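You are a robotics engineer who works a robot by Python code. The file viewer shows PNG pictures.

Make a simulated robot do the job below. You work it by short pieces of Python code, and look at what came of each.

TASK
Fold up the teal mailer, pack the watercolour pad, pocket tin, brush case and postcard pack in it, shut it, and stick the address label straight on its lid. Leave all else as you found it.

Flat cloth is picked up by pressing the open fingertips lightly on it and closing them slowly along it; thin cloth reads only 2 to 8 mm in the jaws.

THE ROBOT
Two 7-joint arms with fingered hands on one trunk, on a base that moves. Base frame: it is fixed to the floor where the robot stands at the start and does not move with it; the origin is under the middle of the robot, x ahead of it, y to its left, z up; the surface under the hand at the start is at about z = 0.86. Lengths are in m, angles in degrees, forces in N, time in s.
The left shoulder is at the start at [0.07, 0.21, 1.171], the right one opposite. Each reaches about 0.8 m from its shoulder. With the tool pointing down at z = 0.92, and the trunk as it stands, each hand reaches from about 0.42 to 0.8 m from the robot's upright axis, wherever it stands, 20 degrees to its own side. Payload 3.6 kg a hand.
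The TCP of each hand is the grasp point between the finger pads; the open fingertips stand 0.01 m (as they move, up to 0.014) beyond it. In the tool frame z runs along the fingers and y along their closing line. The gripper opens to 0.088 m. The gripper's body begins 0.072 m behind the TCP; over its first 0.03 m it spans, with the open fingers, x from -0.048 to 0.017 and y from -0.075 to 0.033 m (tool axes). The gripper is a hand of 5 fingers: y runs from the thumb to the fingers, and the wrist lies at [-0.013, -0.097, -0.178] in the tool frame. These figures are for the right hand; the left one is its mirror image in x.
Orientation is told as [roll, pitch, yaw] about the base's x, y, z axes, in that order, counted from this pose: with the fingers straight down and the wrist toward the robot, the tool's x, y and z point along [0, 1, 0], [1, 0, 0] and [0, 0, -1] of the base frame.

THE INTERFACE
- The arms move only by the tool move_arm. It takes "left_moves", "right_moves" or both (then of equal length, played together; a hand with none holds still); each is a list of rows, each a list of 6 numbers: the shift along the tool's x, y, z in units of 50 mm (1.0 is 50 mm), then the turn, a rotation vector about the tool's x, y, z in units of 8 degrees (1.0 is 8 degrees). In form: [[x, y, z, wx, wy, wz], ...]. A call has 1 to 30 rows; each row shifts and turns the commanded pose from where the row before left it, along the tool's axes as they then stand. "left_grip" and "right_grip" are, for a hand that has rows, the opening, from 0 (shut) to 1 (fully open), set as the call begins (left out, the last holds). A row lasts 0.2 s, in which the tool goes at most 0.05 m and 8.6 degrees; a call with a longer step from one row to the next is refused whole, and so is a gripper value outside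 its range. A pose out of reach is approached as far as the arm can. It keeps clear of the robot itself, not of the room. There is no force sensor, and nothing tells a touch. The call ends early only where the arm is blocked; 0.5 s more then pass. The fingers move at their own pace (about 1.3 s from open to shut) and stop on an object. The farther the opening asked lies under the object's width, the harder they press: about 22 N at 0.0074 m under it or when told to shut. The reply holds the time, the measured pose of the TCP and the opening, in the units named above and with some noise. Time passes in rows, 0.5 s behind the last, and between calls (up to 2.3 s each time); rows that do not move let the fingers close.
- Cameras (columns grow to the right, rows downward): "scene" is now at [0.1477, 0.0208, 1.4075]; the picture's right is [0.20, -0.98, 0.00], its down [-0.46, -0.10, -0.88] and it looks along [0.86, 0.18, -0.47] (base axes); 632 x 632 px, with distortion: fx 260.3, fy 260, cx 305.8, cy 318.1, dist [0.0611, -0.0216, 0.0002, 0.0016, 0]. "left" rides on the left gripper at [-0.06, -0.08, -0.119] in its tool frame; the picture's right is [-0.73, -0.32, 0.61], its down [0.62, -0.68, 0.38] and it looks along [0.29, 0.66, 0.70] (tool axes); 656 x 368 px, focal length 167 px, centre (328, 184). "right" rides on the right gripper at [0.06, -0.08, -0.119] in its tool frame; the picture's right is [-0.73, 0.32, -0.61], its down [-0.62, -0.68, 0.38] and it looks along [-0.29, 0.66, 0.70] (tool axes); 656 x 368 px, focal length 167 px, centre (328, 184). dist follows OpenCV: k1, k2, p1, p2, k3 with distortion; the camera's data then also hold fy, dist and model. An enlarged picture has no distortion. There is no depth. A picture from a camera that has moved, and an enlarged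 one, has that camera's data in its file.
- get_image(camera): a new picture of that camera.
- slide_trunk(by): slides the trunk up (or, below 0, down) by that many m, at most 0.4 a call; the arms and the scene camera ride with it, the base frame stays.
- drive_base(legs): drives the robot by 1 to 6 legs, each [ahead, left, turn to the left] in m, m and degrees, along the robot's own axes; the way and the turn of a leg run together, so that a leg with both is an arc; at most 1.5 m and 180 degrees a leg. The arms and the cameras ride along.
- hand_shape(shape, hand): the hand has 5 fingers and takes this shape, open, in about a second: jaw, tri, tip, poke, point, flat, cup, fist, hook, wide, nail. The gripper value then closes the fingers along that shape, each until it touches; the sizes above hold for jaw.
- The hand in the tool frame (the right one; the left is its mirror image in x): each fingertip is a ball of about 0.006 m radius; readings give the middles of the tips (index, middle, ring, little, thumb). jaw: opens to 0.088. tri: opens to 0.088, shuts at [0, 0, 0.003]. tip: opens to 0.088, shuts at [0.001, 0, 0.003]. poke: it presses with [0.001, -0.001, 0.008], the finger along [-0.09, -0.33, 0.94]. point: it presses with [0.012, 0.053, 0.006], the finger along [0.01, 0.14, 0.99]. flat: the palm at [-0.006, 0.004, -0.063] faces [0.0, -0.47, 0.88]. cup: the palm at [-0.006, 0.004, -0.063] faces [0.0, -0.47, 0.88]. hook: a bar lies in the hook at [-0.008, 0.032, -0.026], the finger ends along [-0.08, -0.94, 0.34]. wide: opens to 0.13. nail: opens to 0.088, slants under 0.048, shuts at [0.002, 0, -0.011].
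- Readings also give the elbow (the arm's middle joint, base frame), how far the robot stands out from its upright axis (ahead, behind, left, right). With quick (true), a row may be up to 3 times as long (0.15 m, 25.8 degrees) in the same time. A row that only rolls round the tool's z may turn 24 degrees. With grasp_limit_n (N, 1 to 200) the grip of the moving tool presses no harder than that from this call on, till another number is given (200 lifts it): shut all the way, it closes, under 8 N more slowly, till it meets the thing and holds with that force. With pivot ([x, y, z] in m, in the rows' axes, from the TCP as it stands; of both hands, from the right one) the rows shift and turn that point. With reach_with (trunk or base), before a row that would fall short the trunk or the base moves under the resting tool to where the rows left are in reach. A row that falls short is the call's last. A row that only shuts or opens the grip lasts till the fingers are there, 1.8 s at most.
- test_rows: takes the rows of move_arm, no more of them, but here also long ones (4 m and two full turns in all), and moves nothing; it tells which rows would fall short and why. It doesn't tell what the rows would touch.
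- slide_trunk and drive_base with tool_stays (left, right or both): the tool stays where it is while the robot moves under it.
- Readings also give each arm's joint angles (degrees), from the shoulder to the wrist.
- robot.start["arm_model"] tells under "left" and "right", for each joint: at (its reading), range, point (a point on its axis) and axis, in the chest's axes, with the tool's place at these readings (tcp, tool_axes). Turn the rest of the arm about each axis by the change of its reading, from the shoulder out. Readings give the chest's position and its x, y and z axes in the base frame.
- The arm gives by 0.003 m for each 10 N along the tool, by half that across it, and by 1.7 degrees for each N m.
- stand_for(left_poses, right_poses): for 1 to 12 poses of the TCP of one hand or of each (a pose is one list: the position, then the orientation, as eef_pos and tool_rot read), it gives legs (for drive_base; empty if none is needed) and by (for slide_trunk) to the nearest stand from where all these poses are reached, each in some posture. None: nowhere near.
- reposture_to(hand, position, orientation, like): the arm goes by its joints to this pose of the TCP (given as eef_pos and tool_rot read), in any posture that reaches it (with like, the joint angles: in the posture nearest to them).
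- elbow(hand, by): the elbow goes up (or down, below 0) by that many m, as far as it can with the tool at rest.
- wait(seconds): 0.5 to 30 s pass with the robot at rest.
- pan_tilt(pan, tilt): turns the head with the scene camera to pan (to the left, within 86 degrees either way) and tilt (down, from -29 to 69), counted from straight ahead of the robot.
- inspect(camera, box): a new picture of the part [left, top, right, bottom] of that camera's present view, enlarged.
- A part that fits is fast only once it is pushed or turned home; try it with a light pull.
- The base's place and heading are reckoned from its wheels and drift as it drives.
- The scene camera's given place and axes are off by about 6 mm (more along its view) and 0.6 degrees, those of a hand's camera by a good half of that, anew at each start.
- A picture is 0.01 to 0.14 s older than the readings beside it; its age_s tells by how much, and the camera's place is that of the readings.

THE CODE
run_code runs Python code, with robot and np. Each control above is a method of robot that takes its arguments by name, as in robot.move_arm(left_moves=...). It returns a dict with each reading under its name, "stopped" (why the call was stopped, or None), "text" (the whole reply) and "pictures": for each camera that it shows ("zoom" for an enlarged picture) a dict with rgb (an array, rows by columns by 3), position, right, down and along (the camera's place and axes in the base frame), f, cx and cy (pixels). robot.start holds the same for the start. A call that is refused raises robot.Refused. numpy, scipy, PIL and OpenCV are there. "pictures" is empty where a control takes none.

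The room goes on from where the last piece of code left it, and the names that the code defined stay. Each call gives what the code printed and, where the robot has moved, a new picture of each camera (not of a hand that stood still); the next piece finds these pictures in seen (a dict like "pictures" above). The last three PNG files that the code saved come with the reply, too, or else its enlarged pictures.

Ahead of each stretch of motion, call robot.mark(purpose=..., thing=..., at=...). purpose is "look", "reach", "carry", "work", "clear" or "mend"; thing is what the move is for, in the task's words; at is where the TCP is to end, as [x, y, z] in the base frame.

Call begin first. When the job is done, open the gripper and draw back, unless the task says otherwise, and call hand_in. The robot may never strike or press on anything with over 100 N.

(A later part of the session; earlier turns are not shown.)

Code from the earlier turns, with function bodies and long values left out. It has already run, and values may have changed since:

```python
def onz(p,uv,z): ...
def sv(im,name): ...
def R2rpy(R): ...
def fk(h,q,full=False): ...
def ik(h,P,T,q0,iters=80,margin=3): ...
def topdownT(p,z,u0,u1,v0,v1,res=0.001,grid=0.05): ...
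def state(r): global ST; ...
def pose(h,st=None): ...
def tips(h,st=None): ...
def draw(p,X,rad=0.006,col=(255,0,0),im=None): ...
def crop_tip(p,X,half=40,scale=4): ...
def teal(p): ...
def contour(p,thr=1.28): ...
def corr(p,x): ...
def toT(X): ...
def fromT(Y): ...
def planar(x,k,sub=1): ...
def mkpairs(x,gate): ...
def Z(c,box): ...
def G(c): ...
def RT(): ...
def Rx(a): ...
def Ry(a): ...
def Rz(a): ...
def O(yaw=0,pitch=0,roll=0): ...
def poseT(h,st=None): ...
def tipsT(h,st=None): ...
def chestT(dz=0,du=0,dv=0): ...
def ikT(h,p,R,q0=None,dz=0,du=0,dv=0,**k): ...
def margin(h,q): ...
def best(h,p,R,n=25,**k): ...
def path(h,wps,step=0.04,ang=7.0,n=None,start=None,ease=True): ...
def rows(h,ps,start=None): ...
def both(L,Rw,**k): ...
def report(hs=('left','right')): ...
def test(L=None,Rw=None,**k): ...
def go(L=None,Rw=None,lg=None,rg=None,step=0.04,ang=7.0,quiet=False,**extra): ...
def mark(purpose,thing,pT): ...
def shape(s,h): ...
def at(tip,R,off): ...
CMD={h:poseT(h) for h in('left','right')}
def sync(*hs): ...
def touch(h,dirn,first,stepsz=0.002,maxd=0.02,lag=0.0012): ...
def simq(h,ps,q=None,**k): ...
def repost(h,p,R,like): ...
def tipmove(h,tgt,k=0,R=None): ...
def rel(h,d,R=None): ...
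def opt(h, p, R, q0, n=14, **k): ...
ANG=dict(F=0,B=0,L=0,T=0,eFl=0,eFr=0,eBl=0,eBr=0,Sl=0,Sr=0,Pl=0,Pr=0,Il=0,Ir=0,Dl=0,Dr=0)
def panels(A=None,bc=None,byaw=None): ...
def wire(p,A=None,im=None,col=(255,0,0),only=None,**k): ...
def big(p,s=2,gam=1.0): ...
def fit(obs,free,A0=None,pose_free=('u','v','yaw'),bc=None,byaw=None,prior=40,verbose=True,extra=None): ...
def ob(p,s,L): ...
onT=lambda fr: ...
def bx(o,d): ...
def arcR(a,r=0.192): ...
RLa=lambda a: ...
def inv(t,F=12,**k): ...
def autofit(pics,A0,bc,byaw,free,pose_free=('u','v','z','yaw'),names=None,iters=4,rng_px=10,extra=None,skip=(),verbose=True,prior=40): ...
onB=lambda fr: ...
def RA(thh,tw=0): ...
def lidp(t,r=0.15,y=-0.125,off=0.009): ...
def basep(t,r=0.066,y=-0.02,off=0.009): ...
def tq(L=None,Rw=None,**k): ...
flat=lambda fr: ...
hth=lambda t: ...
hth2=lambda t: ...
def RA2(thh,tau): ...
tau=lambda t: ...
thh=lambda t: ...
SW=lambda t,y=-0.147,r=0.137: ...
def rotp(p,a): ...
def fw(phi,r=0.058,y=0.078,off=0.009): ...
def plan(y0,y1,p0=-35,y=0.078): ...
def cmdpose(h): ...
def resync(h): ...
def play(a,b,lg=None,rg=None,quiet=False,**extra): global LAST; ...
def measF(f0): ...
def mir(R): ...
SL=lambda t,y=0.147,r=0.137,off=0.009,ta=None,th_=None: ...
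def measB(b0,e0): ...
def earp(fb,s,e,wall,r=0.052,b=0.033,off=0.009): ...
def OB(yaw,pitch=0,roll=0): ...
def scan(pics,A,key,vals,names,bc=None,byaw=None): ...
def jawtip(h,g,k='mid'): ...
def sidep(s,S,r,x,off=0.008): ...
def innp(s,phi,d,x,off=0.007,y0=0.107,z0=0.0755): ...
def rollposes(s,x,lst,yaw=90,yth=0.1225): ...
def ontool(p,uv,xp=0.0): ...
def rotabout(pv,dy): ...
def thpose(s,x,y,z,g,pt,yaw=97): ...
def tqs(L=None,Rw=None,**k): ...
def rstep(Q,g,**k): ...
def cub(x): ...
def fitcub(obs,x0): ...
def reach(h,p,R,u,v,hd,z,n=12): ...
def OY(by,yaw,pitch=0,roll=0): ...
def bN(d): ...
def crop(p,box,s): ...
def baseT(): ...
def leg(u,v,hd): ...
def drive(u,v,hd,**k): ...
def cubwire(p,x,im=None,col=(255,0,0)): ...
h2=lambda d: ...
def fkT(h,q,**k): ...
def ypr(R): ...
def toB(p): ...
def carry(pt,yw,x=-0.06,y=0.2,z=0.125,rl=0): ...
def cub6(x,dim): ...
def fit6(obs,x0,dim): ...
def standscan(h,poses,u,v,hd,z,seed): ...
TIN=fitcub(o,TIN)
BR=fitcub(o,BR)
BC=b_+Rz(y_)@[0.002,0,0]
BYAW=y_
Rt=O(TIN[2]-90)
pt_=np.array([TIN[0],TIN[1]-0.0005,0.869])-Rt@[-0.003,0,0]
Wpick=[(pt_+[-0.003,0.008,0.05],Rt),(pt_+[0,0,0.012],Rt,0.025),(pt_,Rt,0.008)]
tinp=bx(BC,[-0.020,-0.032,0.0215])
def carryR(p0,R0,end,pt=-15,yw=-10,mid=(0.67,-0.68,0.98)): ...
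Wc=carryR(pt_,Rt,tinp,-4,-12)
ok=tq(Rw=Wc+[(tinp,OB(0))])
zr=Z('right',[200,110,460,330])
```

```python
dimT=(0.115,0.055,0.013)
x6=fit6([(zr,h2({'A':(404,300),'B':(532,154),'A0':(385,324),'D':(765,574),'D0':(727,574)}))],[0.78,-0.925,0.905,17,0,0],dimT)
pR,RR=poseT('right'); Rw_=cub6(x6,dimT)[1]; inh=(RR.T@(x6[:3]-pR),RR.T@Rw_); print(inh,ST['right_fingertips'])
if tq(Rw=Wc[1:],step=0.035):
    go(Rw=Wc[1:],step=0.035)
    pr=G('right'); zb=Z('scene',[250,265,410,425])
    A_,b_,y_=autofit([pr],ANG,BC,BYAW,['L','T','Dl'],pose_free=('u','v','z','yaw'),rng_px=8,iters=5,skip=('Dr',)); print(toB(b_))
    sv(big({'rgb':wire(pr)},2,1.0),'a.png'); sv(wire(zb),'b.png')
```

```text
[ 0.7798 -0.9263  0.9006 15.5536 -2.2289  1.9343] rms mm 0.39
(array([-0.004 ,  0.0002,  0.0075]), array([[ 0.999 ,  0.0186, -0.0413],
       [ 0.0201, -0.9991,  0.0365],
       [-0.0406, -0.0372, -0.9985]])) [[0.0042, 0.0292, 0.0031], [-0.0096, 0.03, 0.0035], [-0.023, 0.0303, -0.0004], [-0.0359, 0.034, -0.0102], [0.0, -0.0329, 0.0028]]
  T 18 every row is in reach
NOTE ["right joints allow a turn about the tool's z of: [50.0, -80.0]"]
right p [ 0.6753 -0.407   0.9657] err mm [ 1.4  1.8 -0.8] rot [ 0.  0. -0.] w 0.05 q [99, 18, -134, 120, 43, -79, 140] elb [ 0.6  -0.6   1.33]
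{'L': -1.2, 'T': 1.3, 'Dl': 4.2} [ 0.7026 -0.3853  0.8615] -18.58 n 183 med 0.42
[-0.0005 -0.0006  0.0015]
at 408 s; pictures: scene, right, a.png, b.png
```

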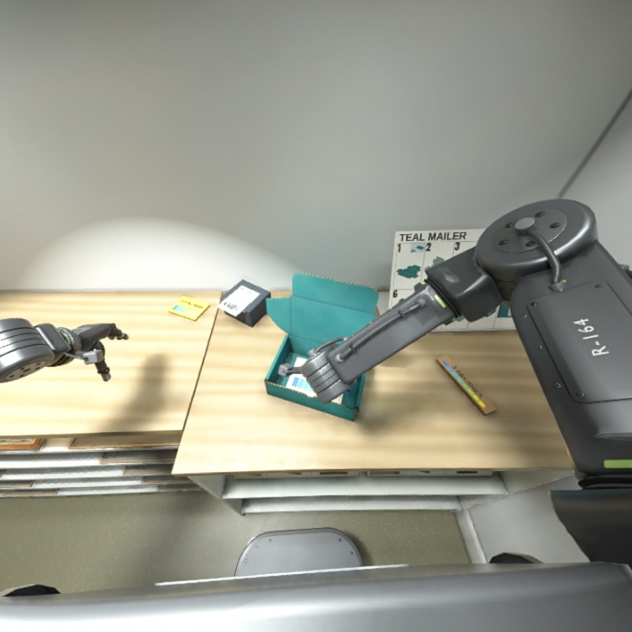

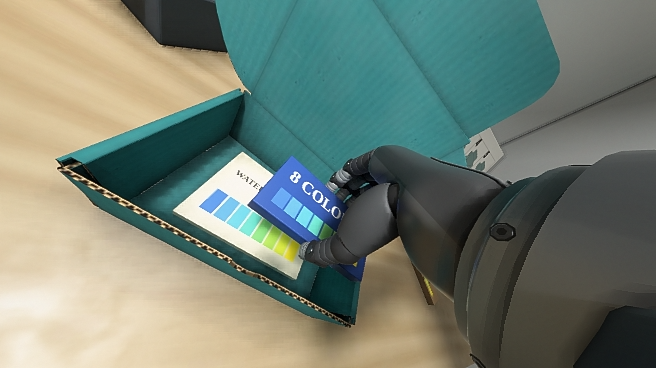

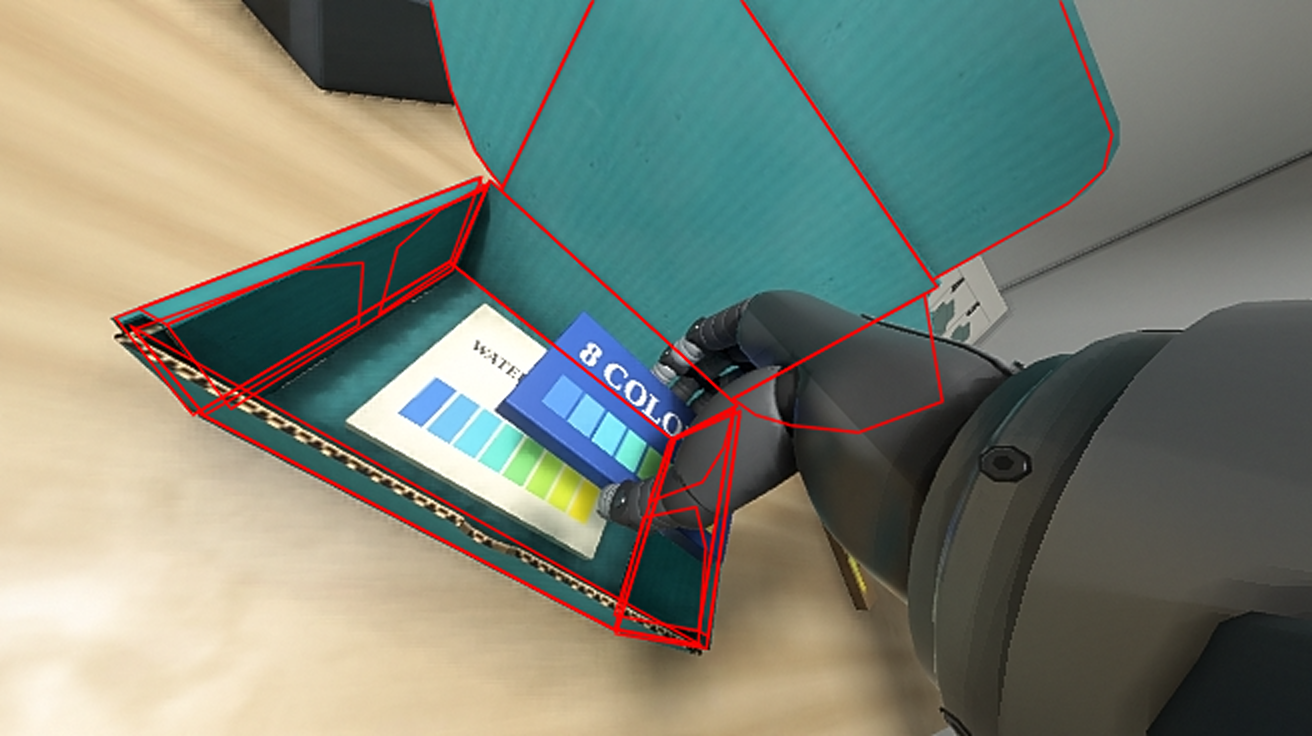

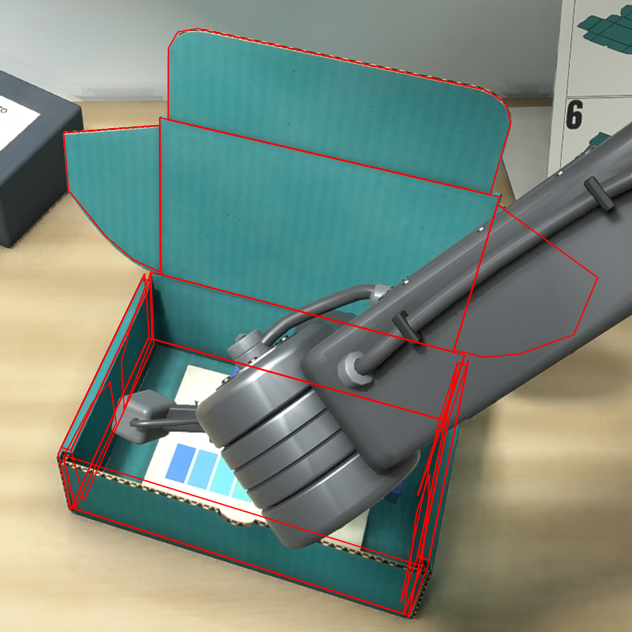

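```python
tinp=bx(BC,[-0.0195,-0.032,0.0228])
W=[(tinp+[0,0,0.05],OB(0.5,-1),0.025),(tinp+[0,0,0.008],OB(0.5,-1),0.02),(tinp,OB(0.5,-1),0.005)]
if tq(Rw=W):
    go(Rw=W); print(np.array([toB(t) for t in tipsT('right')]).round(4))
    pr=G('right'); zb=Z('scene',[250,265,410,425]); sv(big({'rgb':wire(pr)},2,1.0),'a.png'); sv(wire(zb),'b.png')
```

```text
T 7 every row is in reach
NOTE ["right joints allow a turn about the tool's z of: [60.0, -360.0]"]
right p [ 0.6748 -0.409   0.8858] err mm [ 0.4 -0.1  3. ] rot [-0.1 -0.2  0.1] w 0.05 q [88, 15, -137, 108, 35, -73, 141] elb [ 0.6  -0.59  1.27]
[[ 0.0101 -0.0274  0.0233]
 [ 0.0111 -0.0412  0.0229]
 [ 0.0109 -0.0532  0.026 ]
 [ 0.015  -0.0675  0.0367]
 [-0.0519 -0.0323  0.0223]]
at 410 s; pictures: scene, right, a.png, b.png
```

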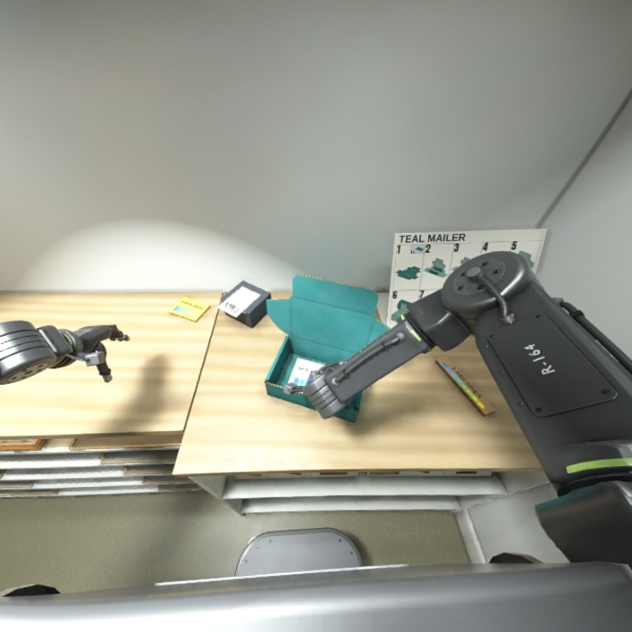

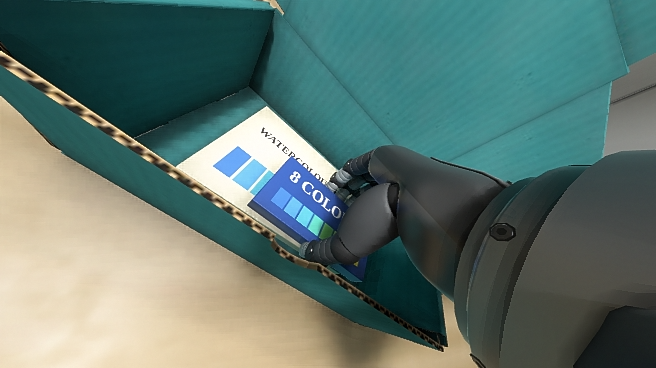

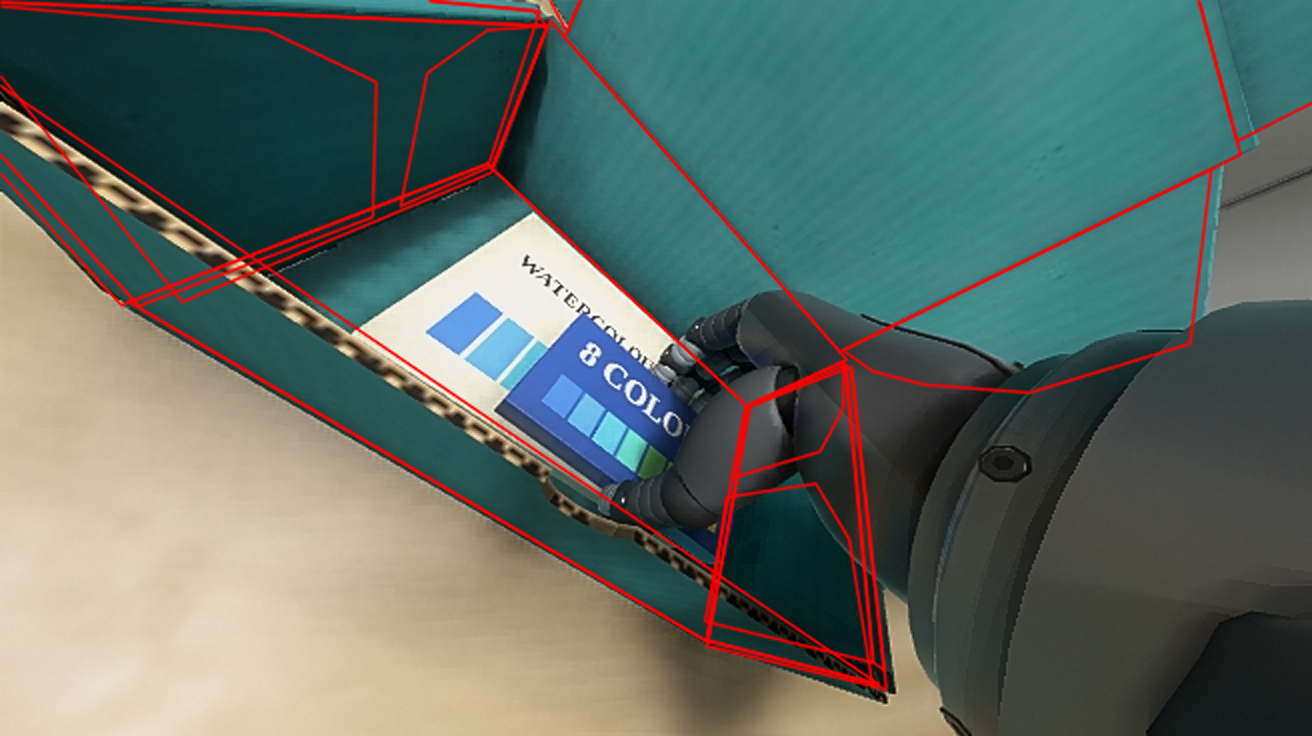

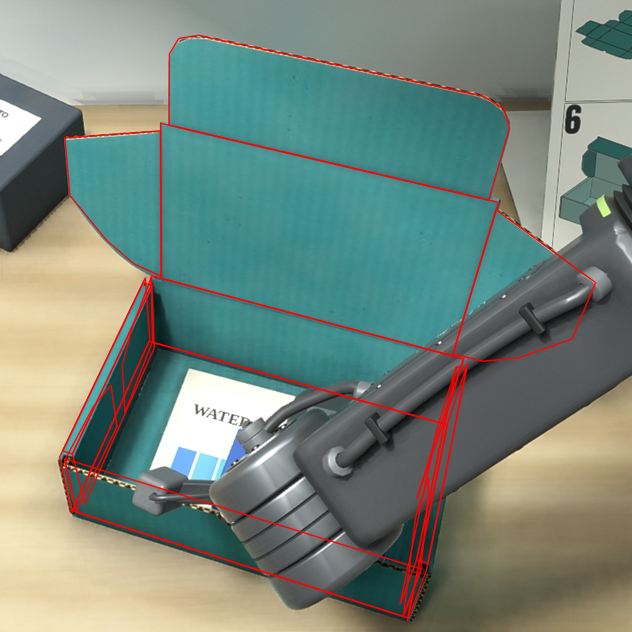

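```python
p0,R0=CMD['right']
Rb=O(BR[2]-90); pb_=np.array([BR[0],BR[1],0.869])+Rb@[0.028,0,0]
Wout=[(p0+[0,0,0.02],R0,0.012),(bx(BC,[-0.012,-0.034,0.105]),R0,0.035),(bx(BC,[-0.025,-0.13,0.12]),OB(0,-3)),(np.array([0.685,-0.69,0.955]),OB(-25,-3)),(pb_+[0,0,0.035],Rb),(pb_+[0,0,0.01],Rb,0.02),(pb_,Rb,0.008)]
ok=tq(Rw=Wout)
mark('clear','pocket tin',bx(BC,[-0.012,-0.034,0.105]))
play(None,[(p0+[0,0,0.002],R0)]*2,rg=0.74)
print(np.array([toB(t) for t in tipsT('right')]).round(4))
```

```text
T 18 every row is in reach
NOTE ["right joints allow a turn about the tool's z of: [60.0, -360.0]"]
right p [ 0.6762 -0.4096  0.8843] err mm [ 1.8 -0.7 -0.5] rot [-0.1 -0.2  0.1] w 0.0647 q [88, 16, -137, 108, 35, -73, 141] elb [ 0.6  -0.59  1.27]
[[ 0.0197 -0.0267  0.0206]
 [ 0.0193 -0.0407  0.0227]
 [ 0.0206 -0.0538  0.024 ]
 [ 0.0215 -0.0674  0.0369]
 [-0.0574 -0.0325  0.0209]]
at 411 s; pictures: scene, right
```

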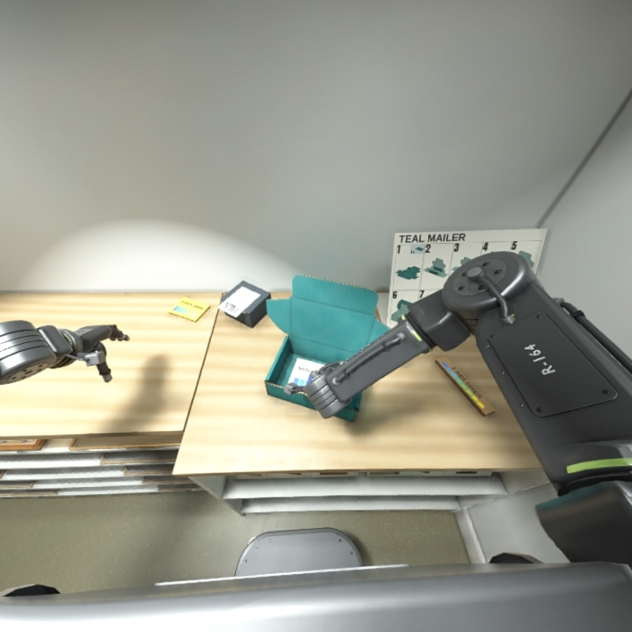

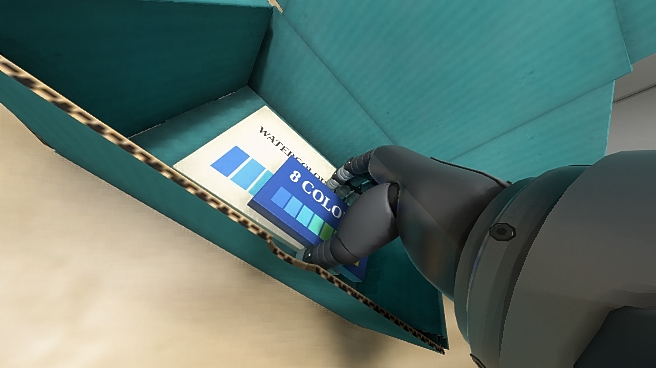

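```python
Wout=[(p0+[0,0,0.02],R0,0.012),(bx(BC,[-0.012,-0.034,0.105]),R0,0.035),(bx(BC,[-0.02,-0.19,0.115]),OB(-2,-3)),(np.array([0.685,-0.70,0.95]),OB(-27,-3)),(pb_+[0,0,0.035],Rb),(pb_+[0,0,0.01],Rb,0.02),(pb_,Rb,0.008)]
if tq(Rw=Wout):
    ps_=path('right',Wout); k=5
    play(None,ps_[:k],quiet=True)
    mark('reach','brush case',pb_)
    play(None,ps_[k:],rg=0.62)
    print(((tipsT('right')-[BR[0],BR[1],0.858])@Rz(BR[2])).round(4))
    zr=Z('right',[200,110,460,330]); sv(big({'rgb':cubwire(zr,BR)},2,0.8),'a.png'); zb=Z('scene',[250,265,410,425]); sv(wire(zb),'b.png')
```

```text
T 18 every row is in reach
NOTE ["right joints allow a turn about the tool's z of: [50.0, -70.0]"]
NOTE ["right joints allow a turn about the tool's z of: [80.0, -160.0]"]
right p [ 0.7227 -0.7653  0.8701] err mm [-0.6 -0.2  1.1] rot [ 0.  -0.1 -0.2] w 0.0543 q [79, 57, -124, 87, 44, -64, 129] elb [ 0.49 -0.78  1.25]
[[ 0.0323 -0.0328  0.0086]
 [ 0.018  -0.0326  0.0093]
 [ 0.0042 -0.0341  0.0116]
 [-0.0081 -0.0358  0.022 ]
 [ 0.0281  0.0322  0.0094]]
at 416 s; pictures: scene, right, a.png, b.png
```

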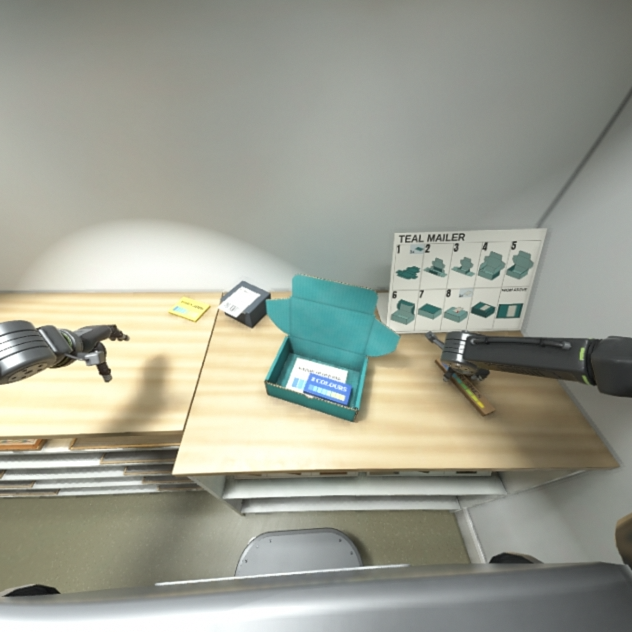

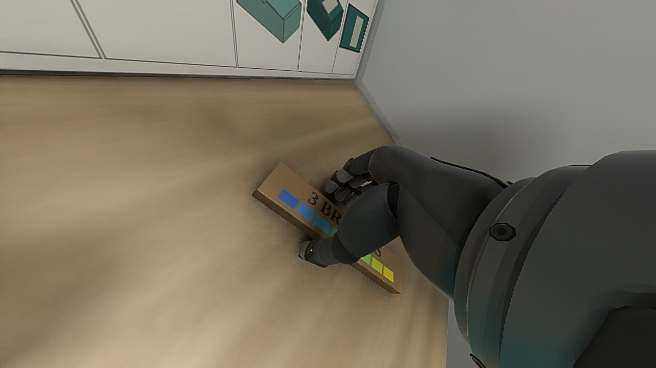

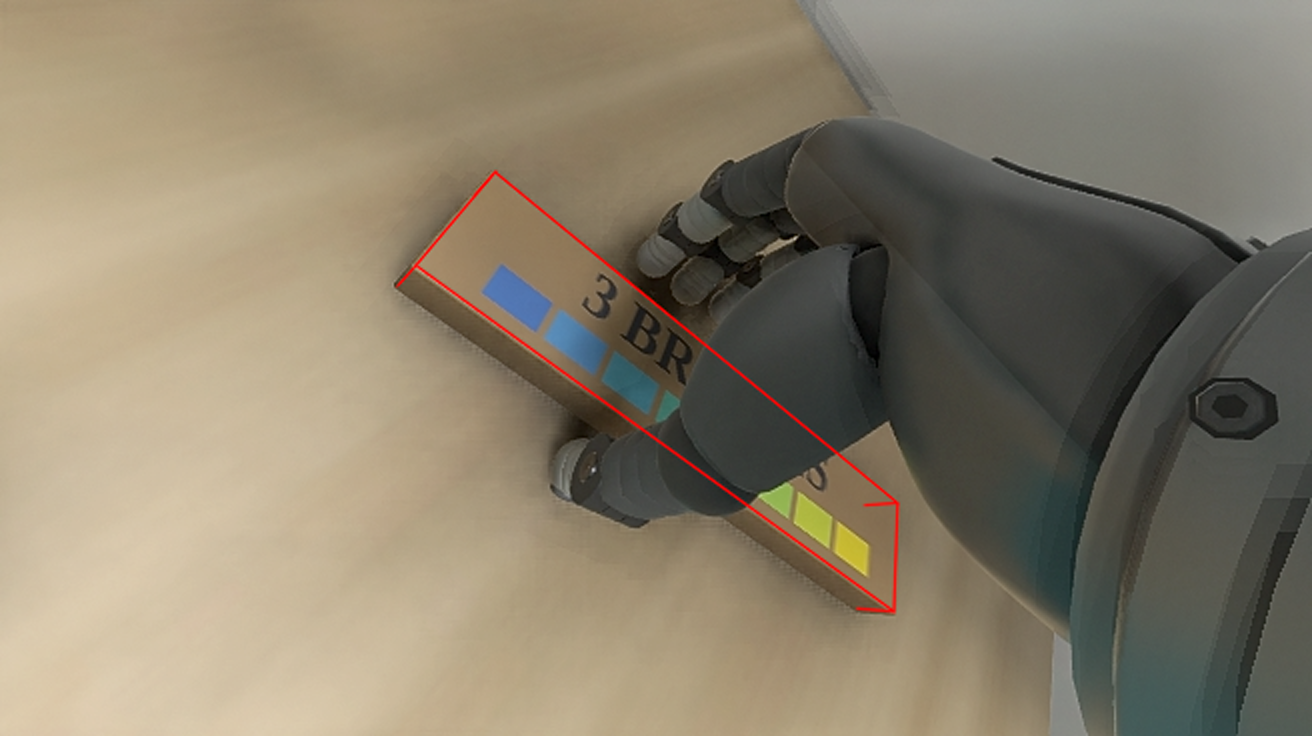

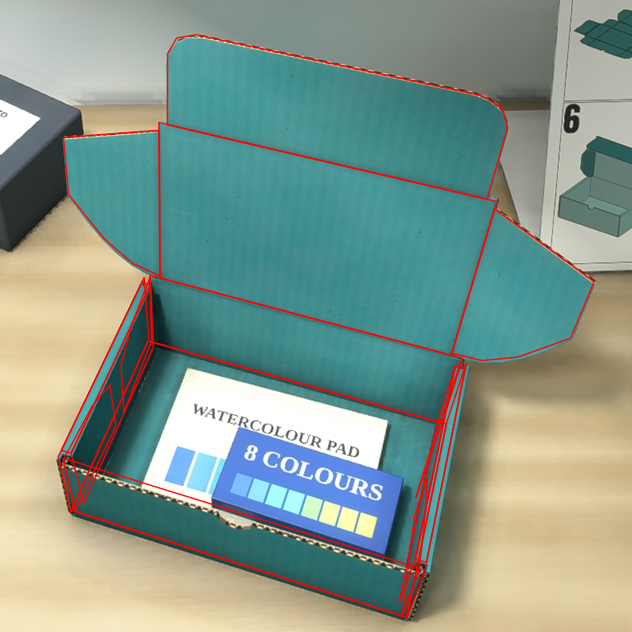

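```python
for uv in [(237,428),(402,478),(213,498)]: print('tin',toB(toT(onz(zb,np.array(uv,float),0.884)).ravel()).round(4))
for uv in [(188,368),(388,419)]: print('pad',toB(toT(onz(zb,np.array(uv,float),0.871)).ravel()).round(4))
play(None,[CMD['right']],rg=0.0,grasp_limit_n=12)
brp=bx(BC,[0.031,0.035,0.0245])
Wc=[(pb_+[0,0,0.012],Rb,0.008),(pb_+[-0.005,0.008,0.04],Rb,0.02),(np.array([0.675,-0.69,0.975]),OB(-22,-3)),(bx(BC,[-0.015,-0.16,0.125]),OB(-2,-4)),(bx(BC,[0.015,0.01,0.12]),OB(0,-5)),(brp+[0,0,0.08],OB(0,-5))]
ok=tq(Rw=Wc+[(brp,OB(0,-5))])
if ok and 0.026<ST['right_width']<0.04:
    mark('carry','brush case',brp)
    go(Rw=Wc[:2])
zr=Z('right',[200,110,460,330]); sv(big({'rgb':cubwire(zr,BR)},2,0.8),'b.png')
```

```text
tin [0.0085 0.0231 0.024 ]
tin [ 0.0071 -0.0915  0.024 ]
tin [-0.0455  0.0224  0.024 ]
pad [0.0517 0.0738 0.011 ]
pad [ 0.056  -0.0735  0.011 ]
NOTE ["right joints allow a turn about the tool's z of: [80.0, -160.0]"]
right p [ 0.723  -0.7649  0.8702] err mm [-0.3  0.2  1.2] rot [ 0.1 -0.2 -0.2] w 0.0438 q [79, 57, -124, 87, 44, -64, 129] elb [ 0.49 -0.78  1.25]
  T 20 every row is in reach
at 417 s; pictures: scene, right, b.png
```

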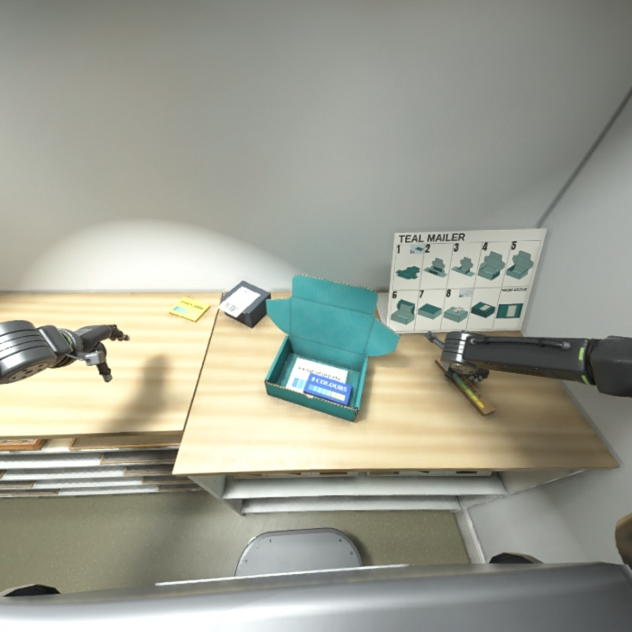

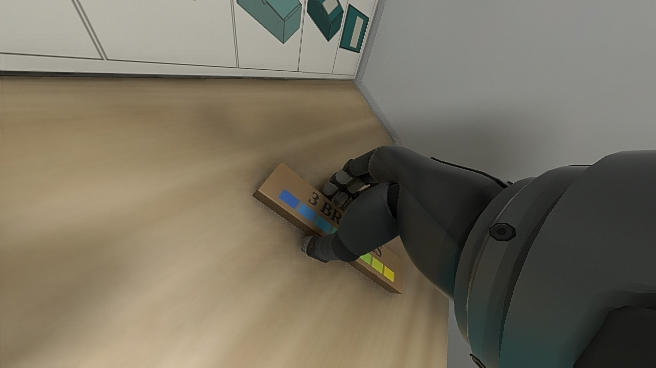

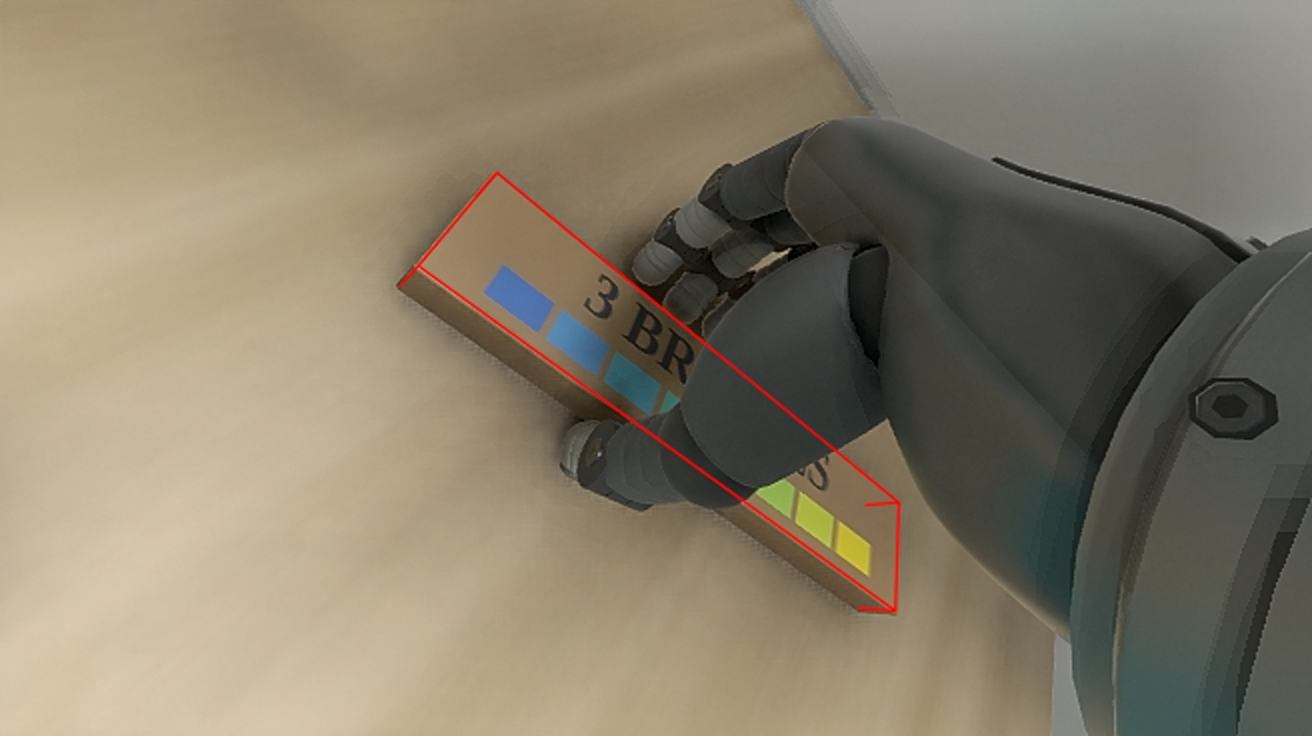

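```python
p0,R0=CMD['right']
play(None,[(p0+[0,0,0.0012],R0)]*5,rg=0.0)
print(((tipsT('right')-[BR[0],BR[1],0.858])@Rz(BR[2])).round(4))
if 0.024<ST['right_width']<0.035:
    mark('carry','brush case',brp)
    go(Rw=Wc[:2])
zr=Z('right',[200,110,460,330]); sv(big({'rgb':cubwire(zr,BR)},2,0.8),'b.png')
```

```text
NOTE ["right joints allow a turn about the tool's z of: [80.0, -160.0]"]
right p [ 0.7245 -0.7656  0.8708] err mm [ 1.2 -0.4  0.6] rot [ 0.1  0.  -0.1] w 0.0268 q [79, 57, -124, 87, 44, -64, 129] elb [ 0.49 -0.78  1.25]
[[ 0.0338 -0.0191  0.0087]
 [ 0.02   -0.0192  0.0096]
 [ 0.0064 -0.0188  0.0128]
 [-0.0072 -0.0131  0.0227]
 [ 0.0292  0.0221  0.0111]]
NOTE ["right joints allow a turn about the tool's z of: [70.0, -70.0]"]
right p [ 0.7198 -0.7568  0.9076] err mm [ 1.5  0.3 -1.4] rot [ 0.2  0.1 -0.1] w 0.0244 q [84, 61, -123, 94, 45, -70, 127] elb [ 0.48 -0.79  1.27]
at 420 s; pictures: scene, right, b.png
```

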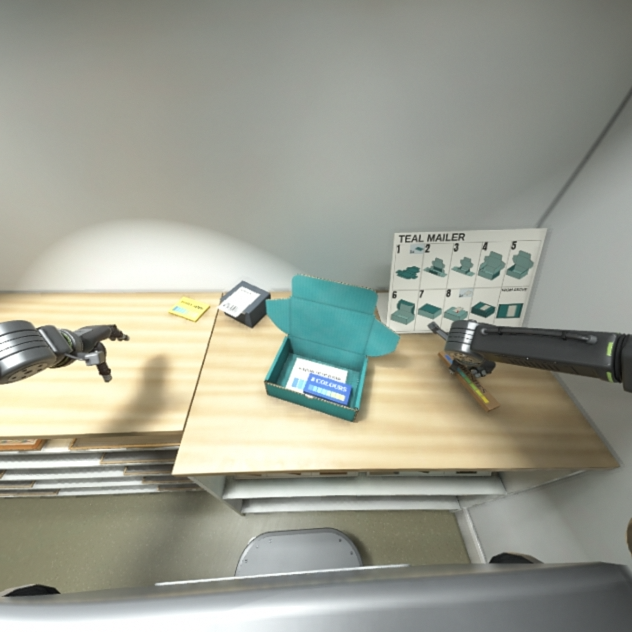

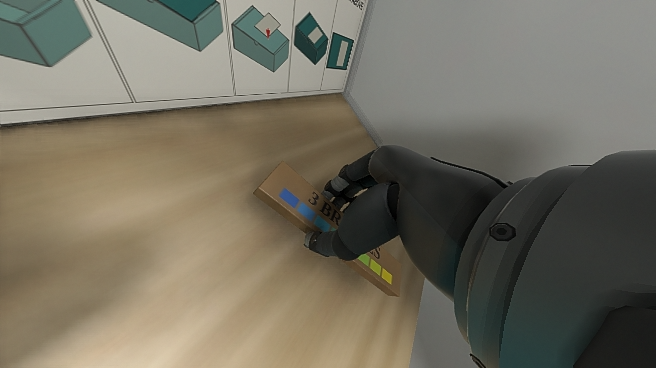

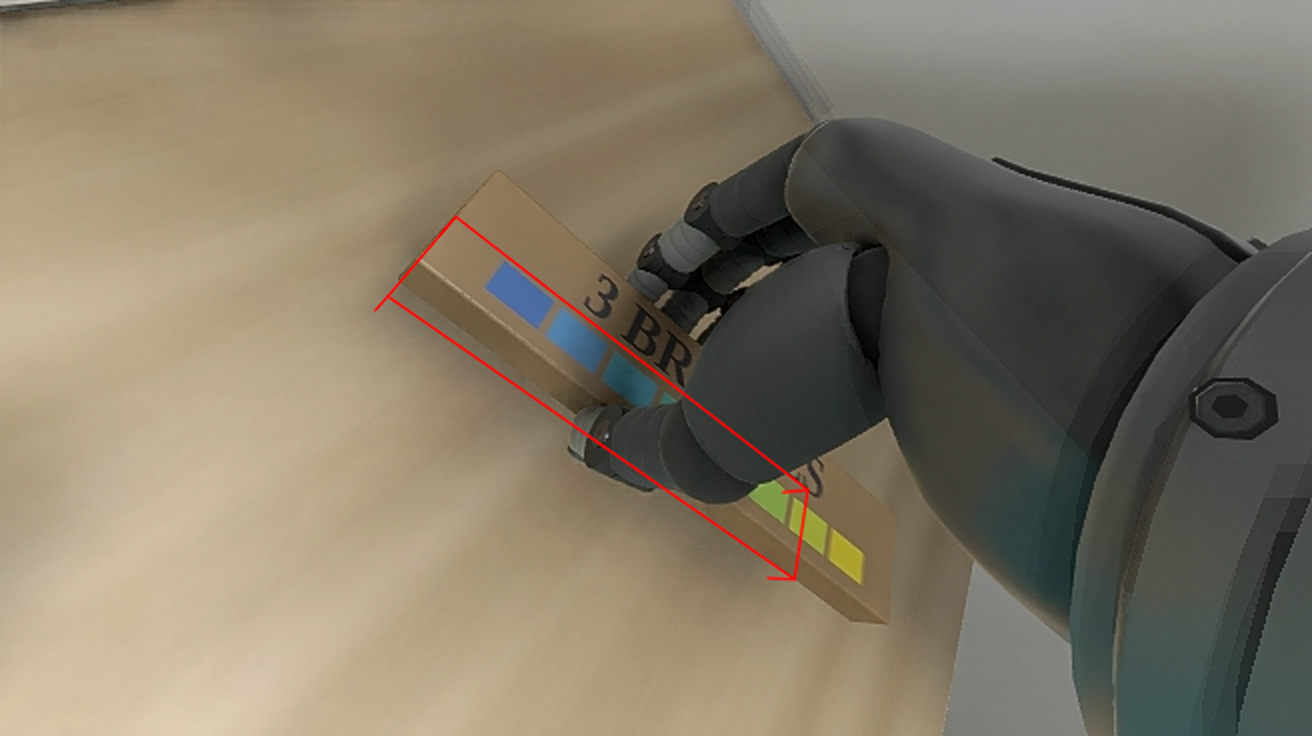

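```python
dimB=(0.1695,0.033,0.013)
x6=fit6([(zr,h2({'A':(420,260),'B':(498,170),'A0':(398,279),'D':(890,624),'D0':(850,621),'C':(895,515)}))],[0.70,-0.77,0.905,21,0,0],dimB)
pR,RR=poseT('right'); Rw_=cub6(x6,dimB)[1]; inh=(RR.T@(x6[:3]-pR),RR.T@Rw_); print(inh,ST['right_fingertips'])
for p,R in path('right',Wc[2:],step=0.035):
    cs=np.array([toB(p+R@[-0.029+a*0.085,b*0.0165,0.014]) for a in(1,-1) for b in (1,-1)]); print(toB(p).round(3),'minz',cs[:,2].min().round(3),'maxx',cs[:,0].max().round(3),'maxy',cs[:,1].max().round(3))
```

```text
[ 0.6937 -0.7665  0.9037 19.8717 -0.7589  0.7416] rms mm 0.27
(array([-0.0278, -0.0004,  0.0039]), array([[ 0.9996,  0.023 , -0.0135],
       [ 0.0231, -0.9997,  0.0091],
       [-0.0133, -0.0095, -0.9999]])) [[0.006, 0.0179, 0.0044], [-0.0087, 0.0169, 0.0033], [-0.0225, 0.018, 0.0], [-0.0363, 0.0117, -0.0105], [-0.0007, -0.0233, 0.0028]]
[ 0.127 -0.342  0.057] minz 0.043 maxx 0.179 maxy -0.291
[ 0.111 -0.33   0.073] minz 0.058 maxx 0.16 maxy -0.276
[ 0.096 -0.318  0.089] minz 0.074 maxx 0.141 maxy -0.262
[ 0.081 -0.306  0.105] minz 0.09 maxx 0.121 maxy -0.248
[ 0.065 -0.287  0.116] minz 0.101 maxx 0.101 maxy -0.229
[ 0.047 -0.259  0.118] minz 0.103 maxx 0.079 maxy -0.201
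[ 0.029 -0.23   0.12 ] minz 0.105 maxx 0.058 maxy -0.172
[ 0.011 -0.201  0.122] minz 0.107 maxx 0.036 maxy -0.144
[-0.007 -0.172  0.124] minz 0.109 maxx 0.014 maxy -0.116
[-0.012 -0.141  0.124] minz 0.109 maxx 0.008 maxy -0.085
[-0.006 -0.108  0.123] minz 0.108 maxx 0.013 maxy -0.051
[ 0.    -0.074  0.122] minz 0.107 maxx 0.019 maxy -0.018
[ 0.006 -0.041  0.121] minz 0.106 maxx 0.024 maxy 0.015
[ 0.012 -0.007  0.121] minz 0.105 maxx 0.03 maxy 0.049
[0.023 0.022 0.112] minz 0.097 maxx 0.041 maxy 0.078
[0.031 0.035 0.104] minz 0.089 maxx 0.049 maxy 0.091
at 420 s; pictures: none, as the robot has not moved
```

```python
brp=bx(BC,[0.031,0.036,0.0235])
Wc2=[(np.array([0.67,-0.69,0.975]),OB(-20,-3)),(bx(BC,[-0.012,-0.20,0.125]),OB(-2,-4)),(bx(BC,[0.012,0.0,0.12]),OB(1,-5)),(brp+[0,0,0.08],OB(1,-5))]
if tq(Rw=Wc2+[(brp,OB(1,-5))],step=0.035):
    go(Rw=Wc2,step=0.035)
    pr=G('right'); zb=Z('scene',[250,265,410,425])
    sv(big({'rgb':wire(pr)},2,1.0),'a.png'); sv(wire(zb),'b.png')
```

```text
T 19 every row is in reach
NOTE ["right joints allow a turn about the tool's z of: [80.0, -80.0]"]
right p [ 0.7442 -0.3621  0.9617] err mm [ 0.1 -1.3 -1.8] rot [-0.1  0.  -0. ] w 0.0237 q [96, 11, -129, 101, 47, -73, 129] elb [ 0.61 -0.57  1.31]
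at 425 s; pictures: scene, right, a.png, b.png
```

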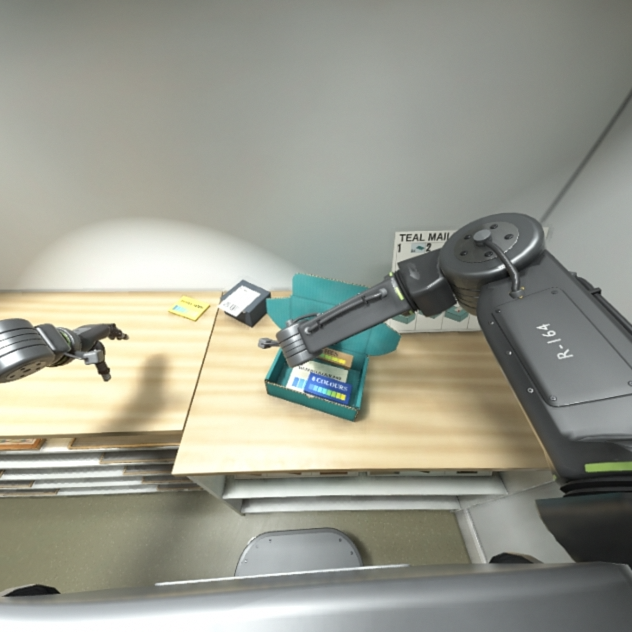

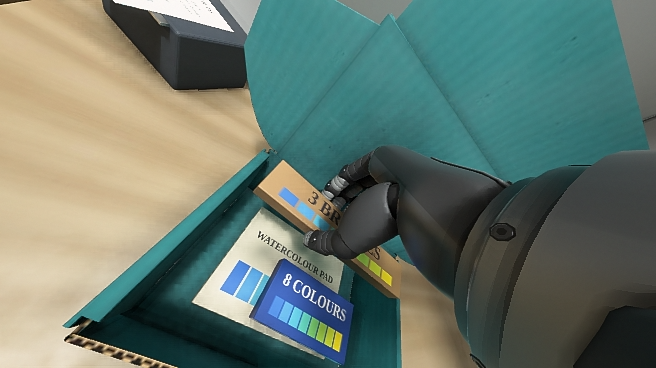

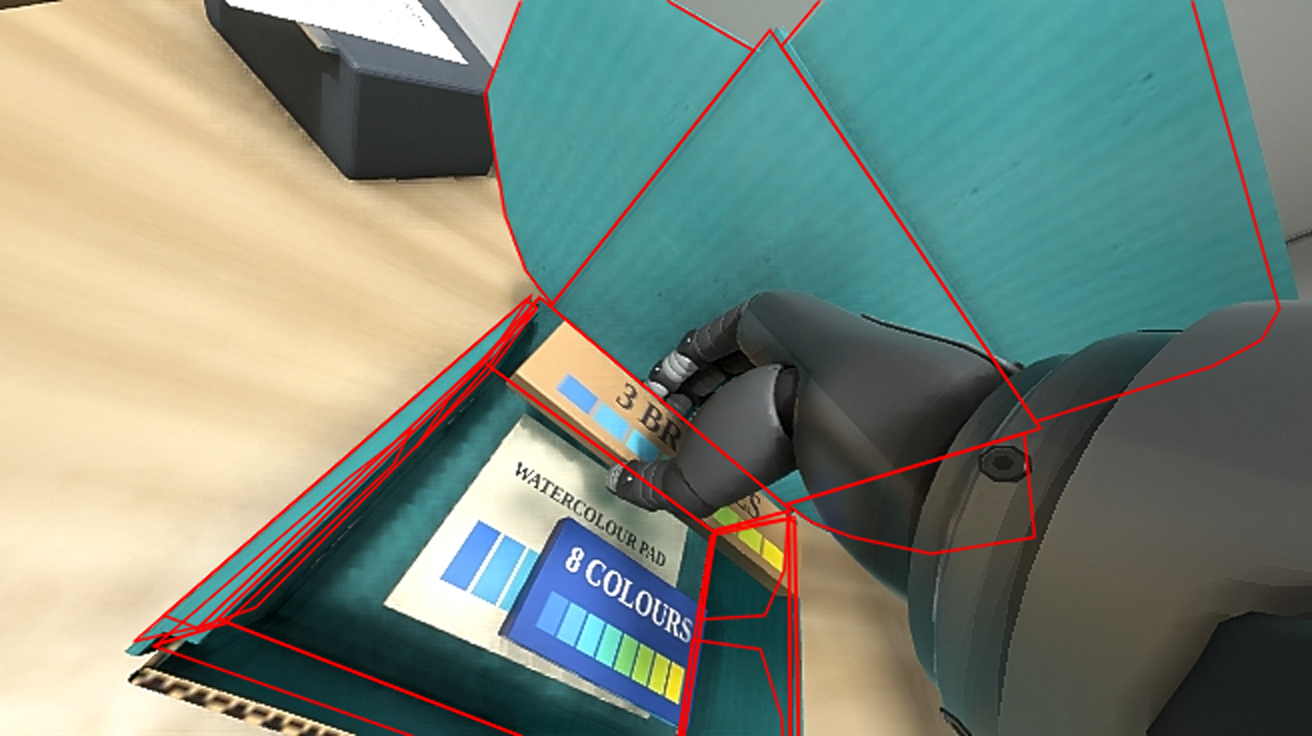

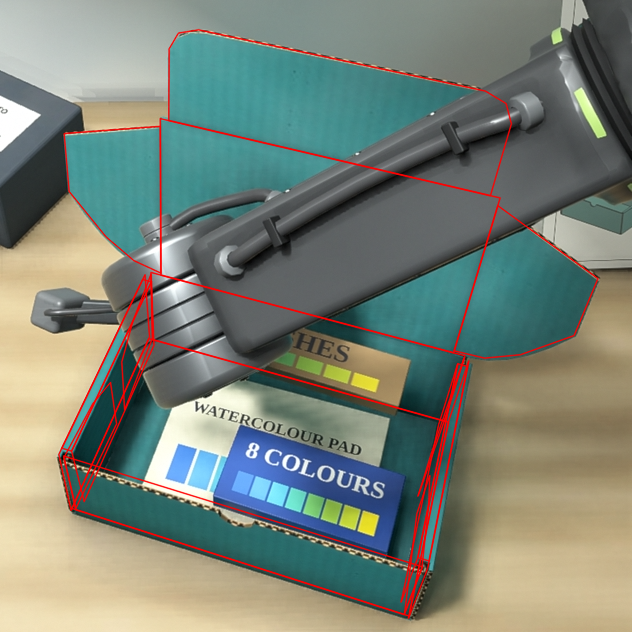

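```python
brp=bx(BC,[0.031,0.036,0.0248]); Rq=OB(1,-4)
W=[(brp+[0,0,0.008],Rq,0.022),(brp,Rq,0.005)]
if tq(Rw=W):
    go(Rw=W); print(np.array([toB(t) for t in tipsT('right')]).round(4))
    pr=G('right'); zb=Z('scene',[250,265,410,425]); sv(big({'rgb':wire(pr)},2,1.0),'a.png'); sv(wire(zb),'b.png')
```

```text
T 6 every row is in reach
NOTE ["right joints allow a turn about the tool's z of: [80.0, -170.0]"]
right p [ 0.7448 -0.361   0.8855] err mm [ 0.6 -0.2  0.7] rot [ 0.1 -0.3 -0.2] w 0.0237 q [81, 11, -126, 90, 37, -72, 127] elb [ 0.6  -0.57  1.24]
[[ 0.0498  0.0423  0.0225]
 [ 0.0495  0.0282  0.0238]
 [ 0.0493  0.0133  0.0266]
 [ 0.0431 -0.0002  0.0367]
 [ 0.0081  0.0365  0.0204]]
at 426 s; pictures: scene, right, a.png, b.png
```

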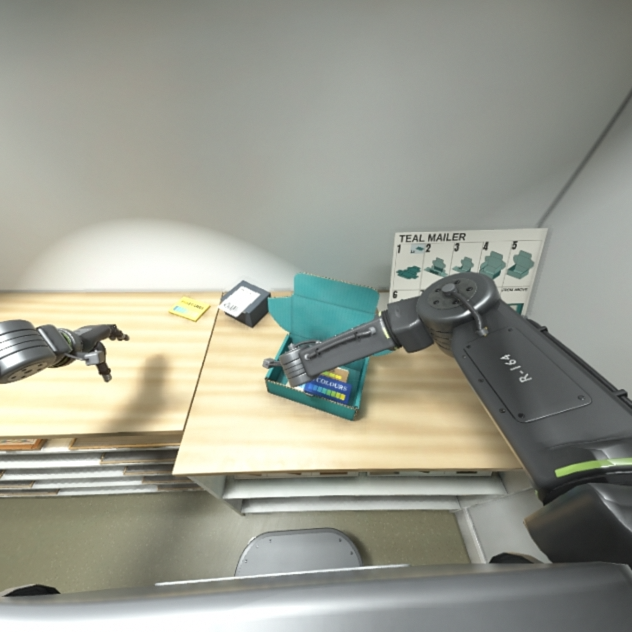

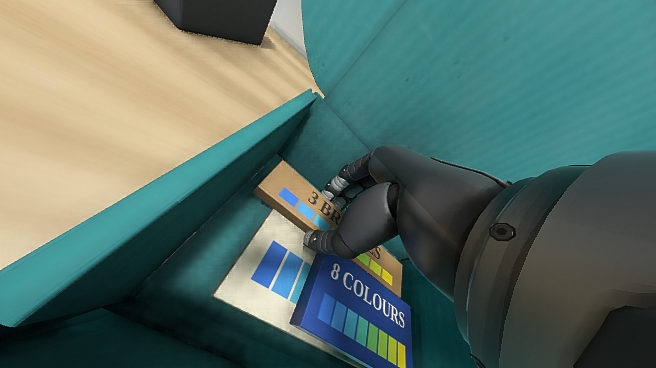

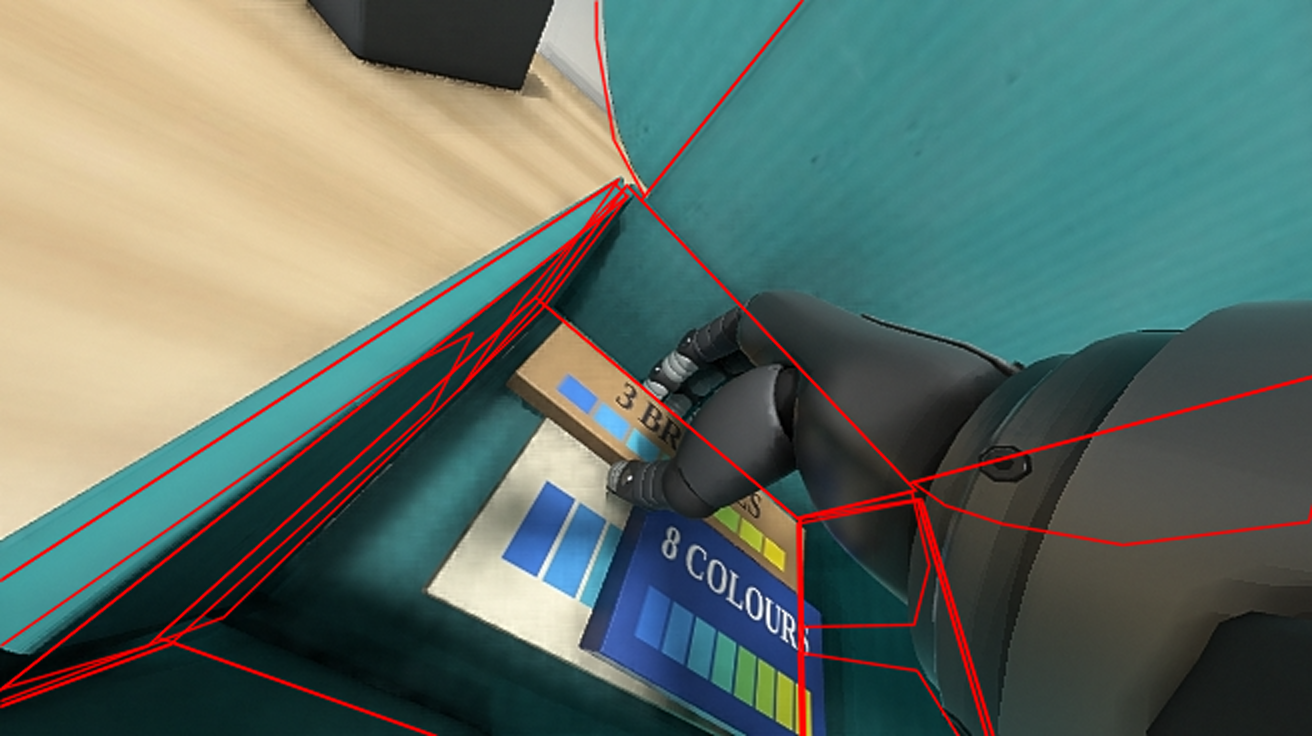

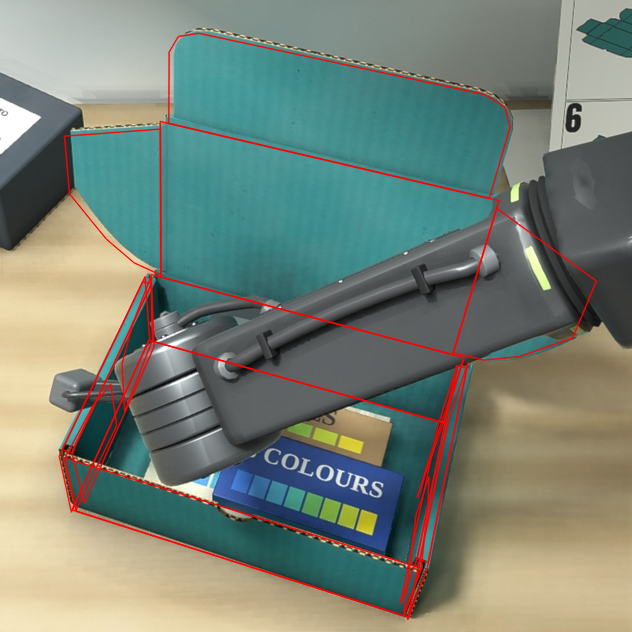

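```python
p0,R0=CMD['right']
mark('clear','brush case',bx(BC,[0.0,0.03,0.12]))
fw=Rz(BYAW)@np.array([-1.,0,0])
play(None,[(p0+fw*0.001,R0),(p0+fw*0.002,R0),(p0+fw*0.0025+[0,0,0.002],R0)],rg=0.42)
print(np.array([toB(t) for t in tipsT('right')]).round(4))
# label geometry from the two earlier views
S={'FL':(237,219),'FR':(383,224),'NR':(309,395),'NL':(148,390)}; Lc={'FL':(207,165),'FR':(320,68),'NR':(405,192),'NL':(256,299)}
```

```text
NOTE ["right joints allow a turn about the tool's z of: [80.0, -170.0]"]
right p [ 0.7415 -0.3602  0.8868] err mm [-0.2 -0.2  0. ] rot [ 0.1 -0.3 -0.2] w 0.0389 q [81, 11, -126, 91, 37, -72, 127] elb [ 0.6  -0.57  1.24]
[[ 0.0541  0.0409  0.025 ]
 [ 0.0538  0.0271  0.0257]
 [ 0.0539  0.013   0.0283]
 [ 0.055  -0.      0.0389]
 [ 0.0032  0.0352  0.0229]]
at 428 s; pictures: scene, right
```

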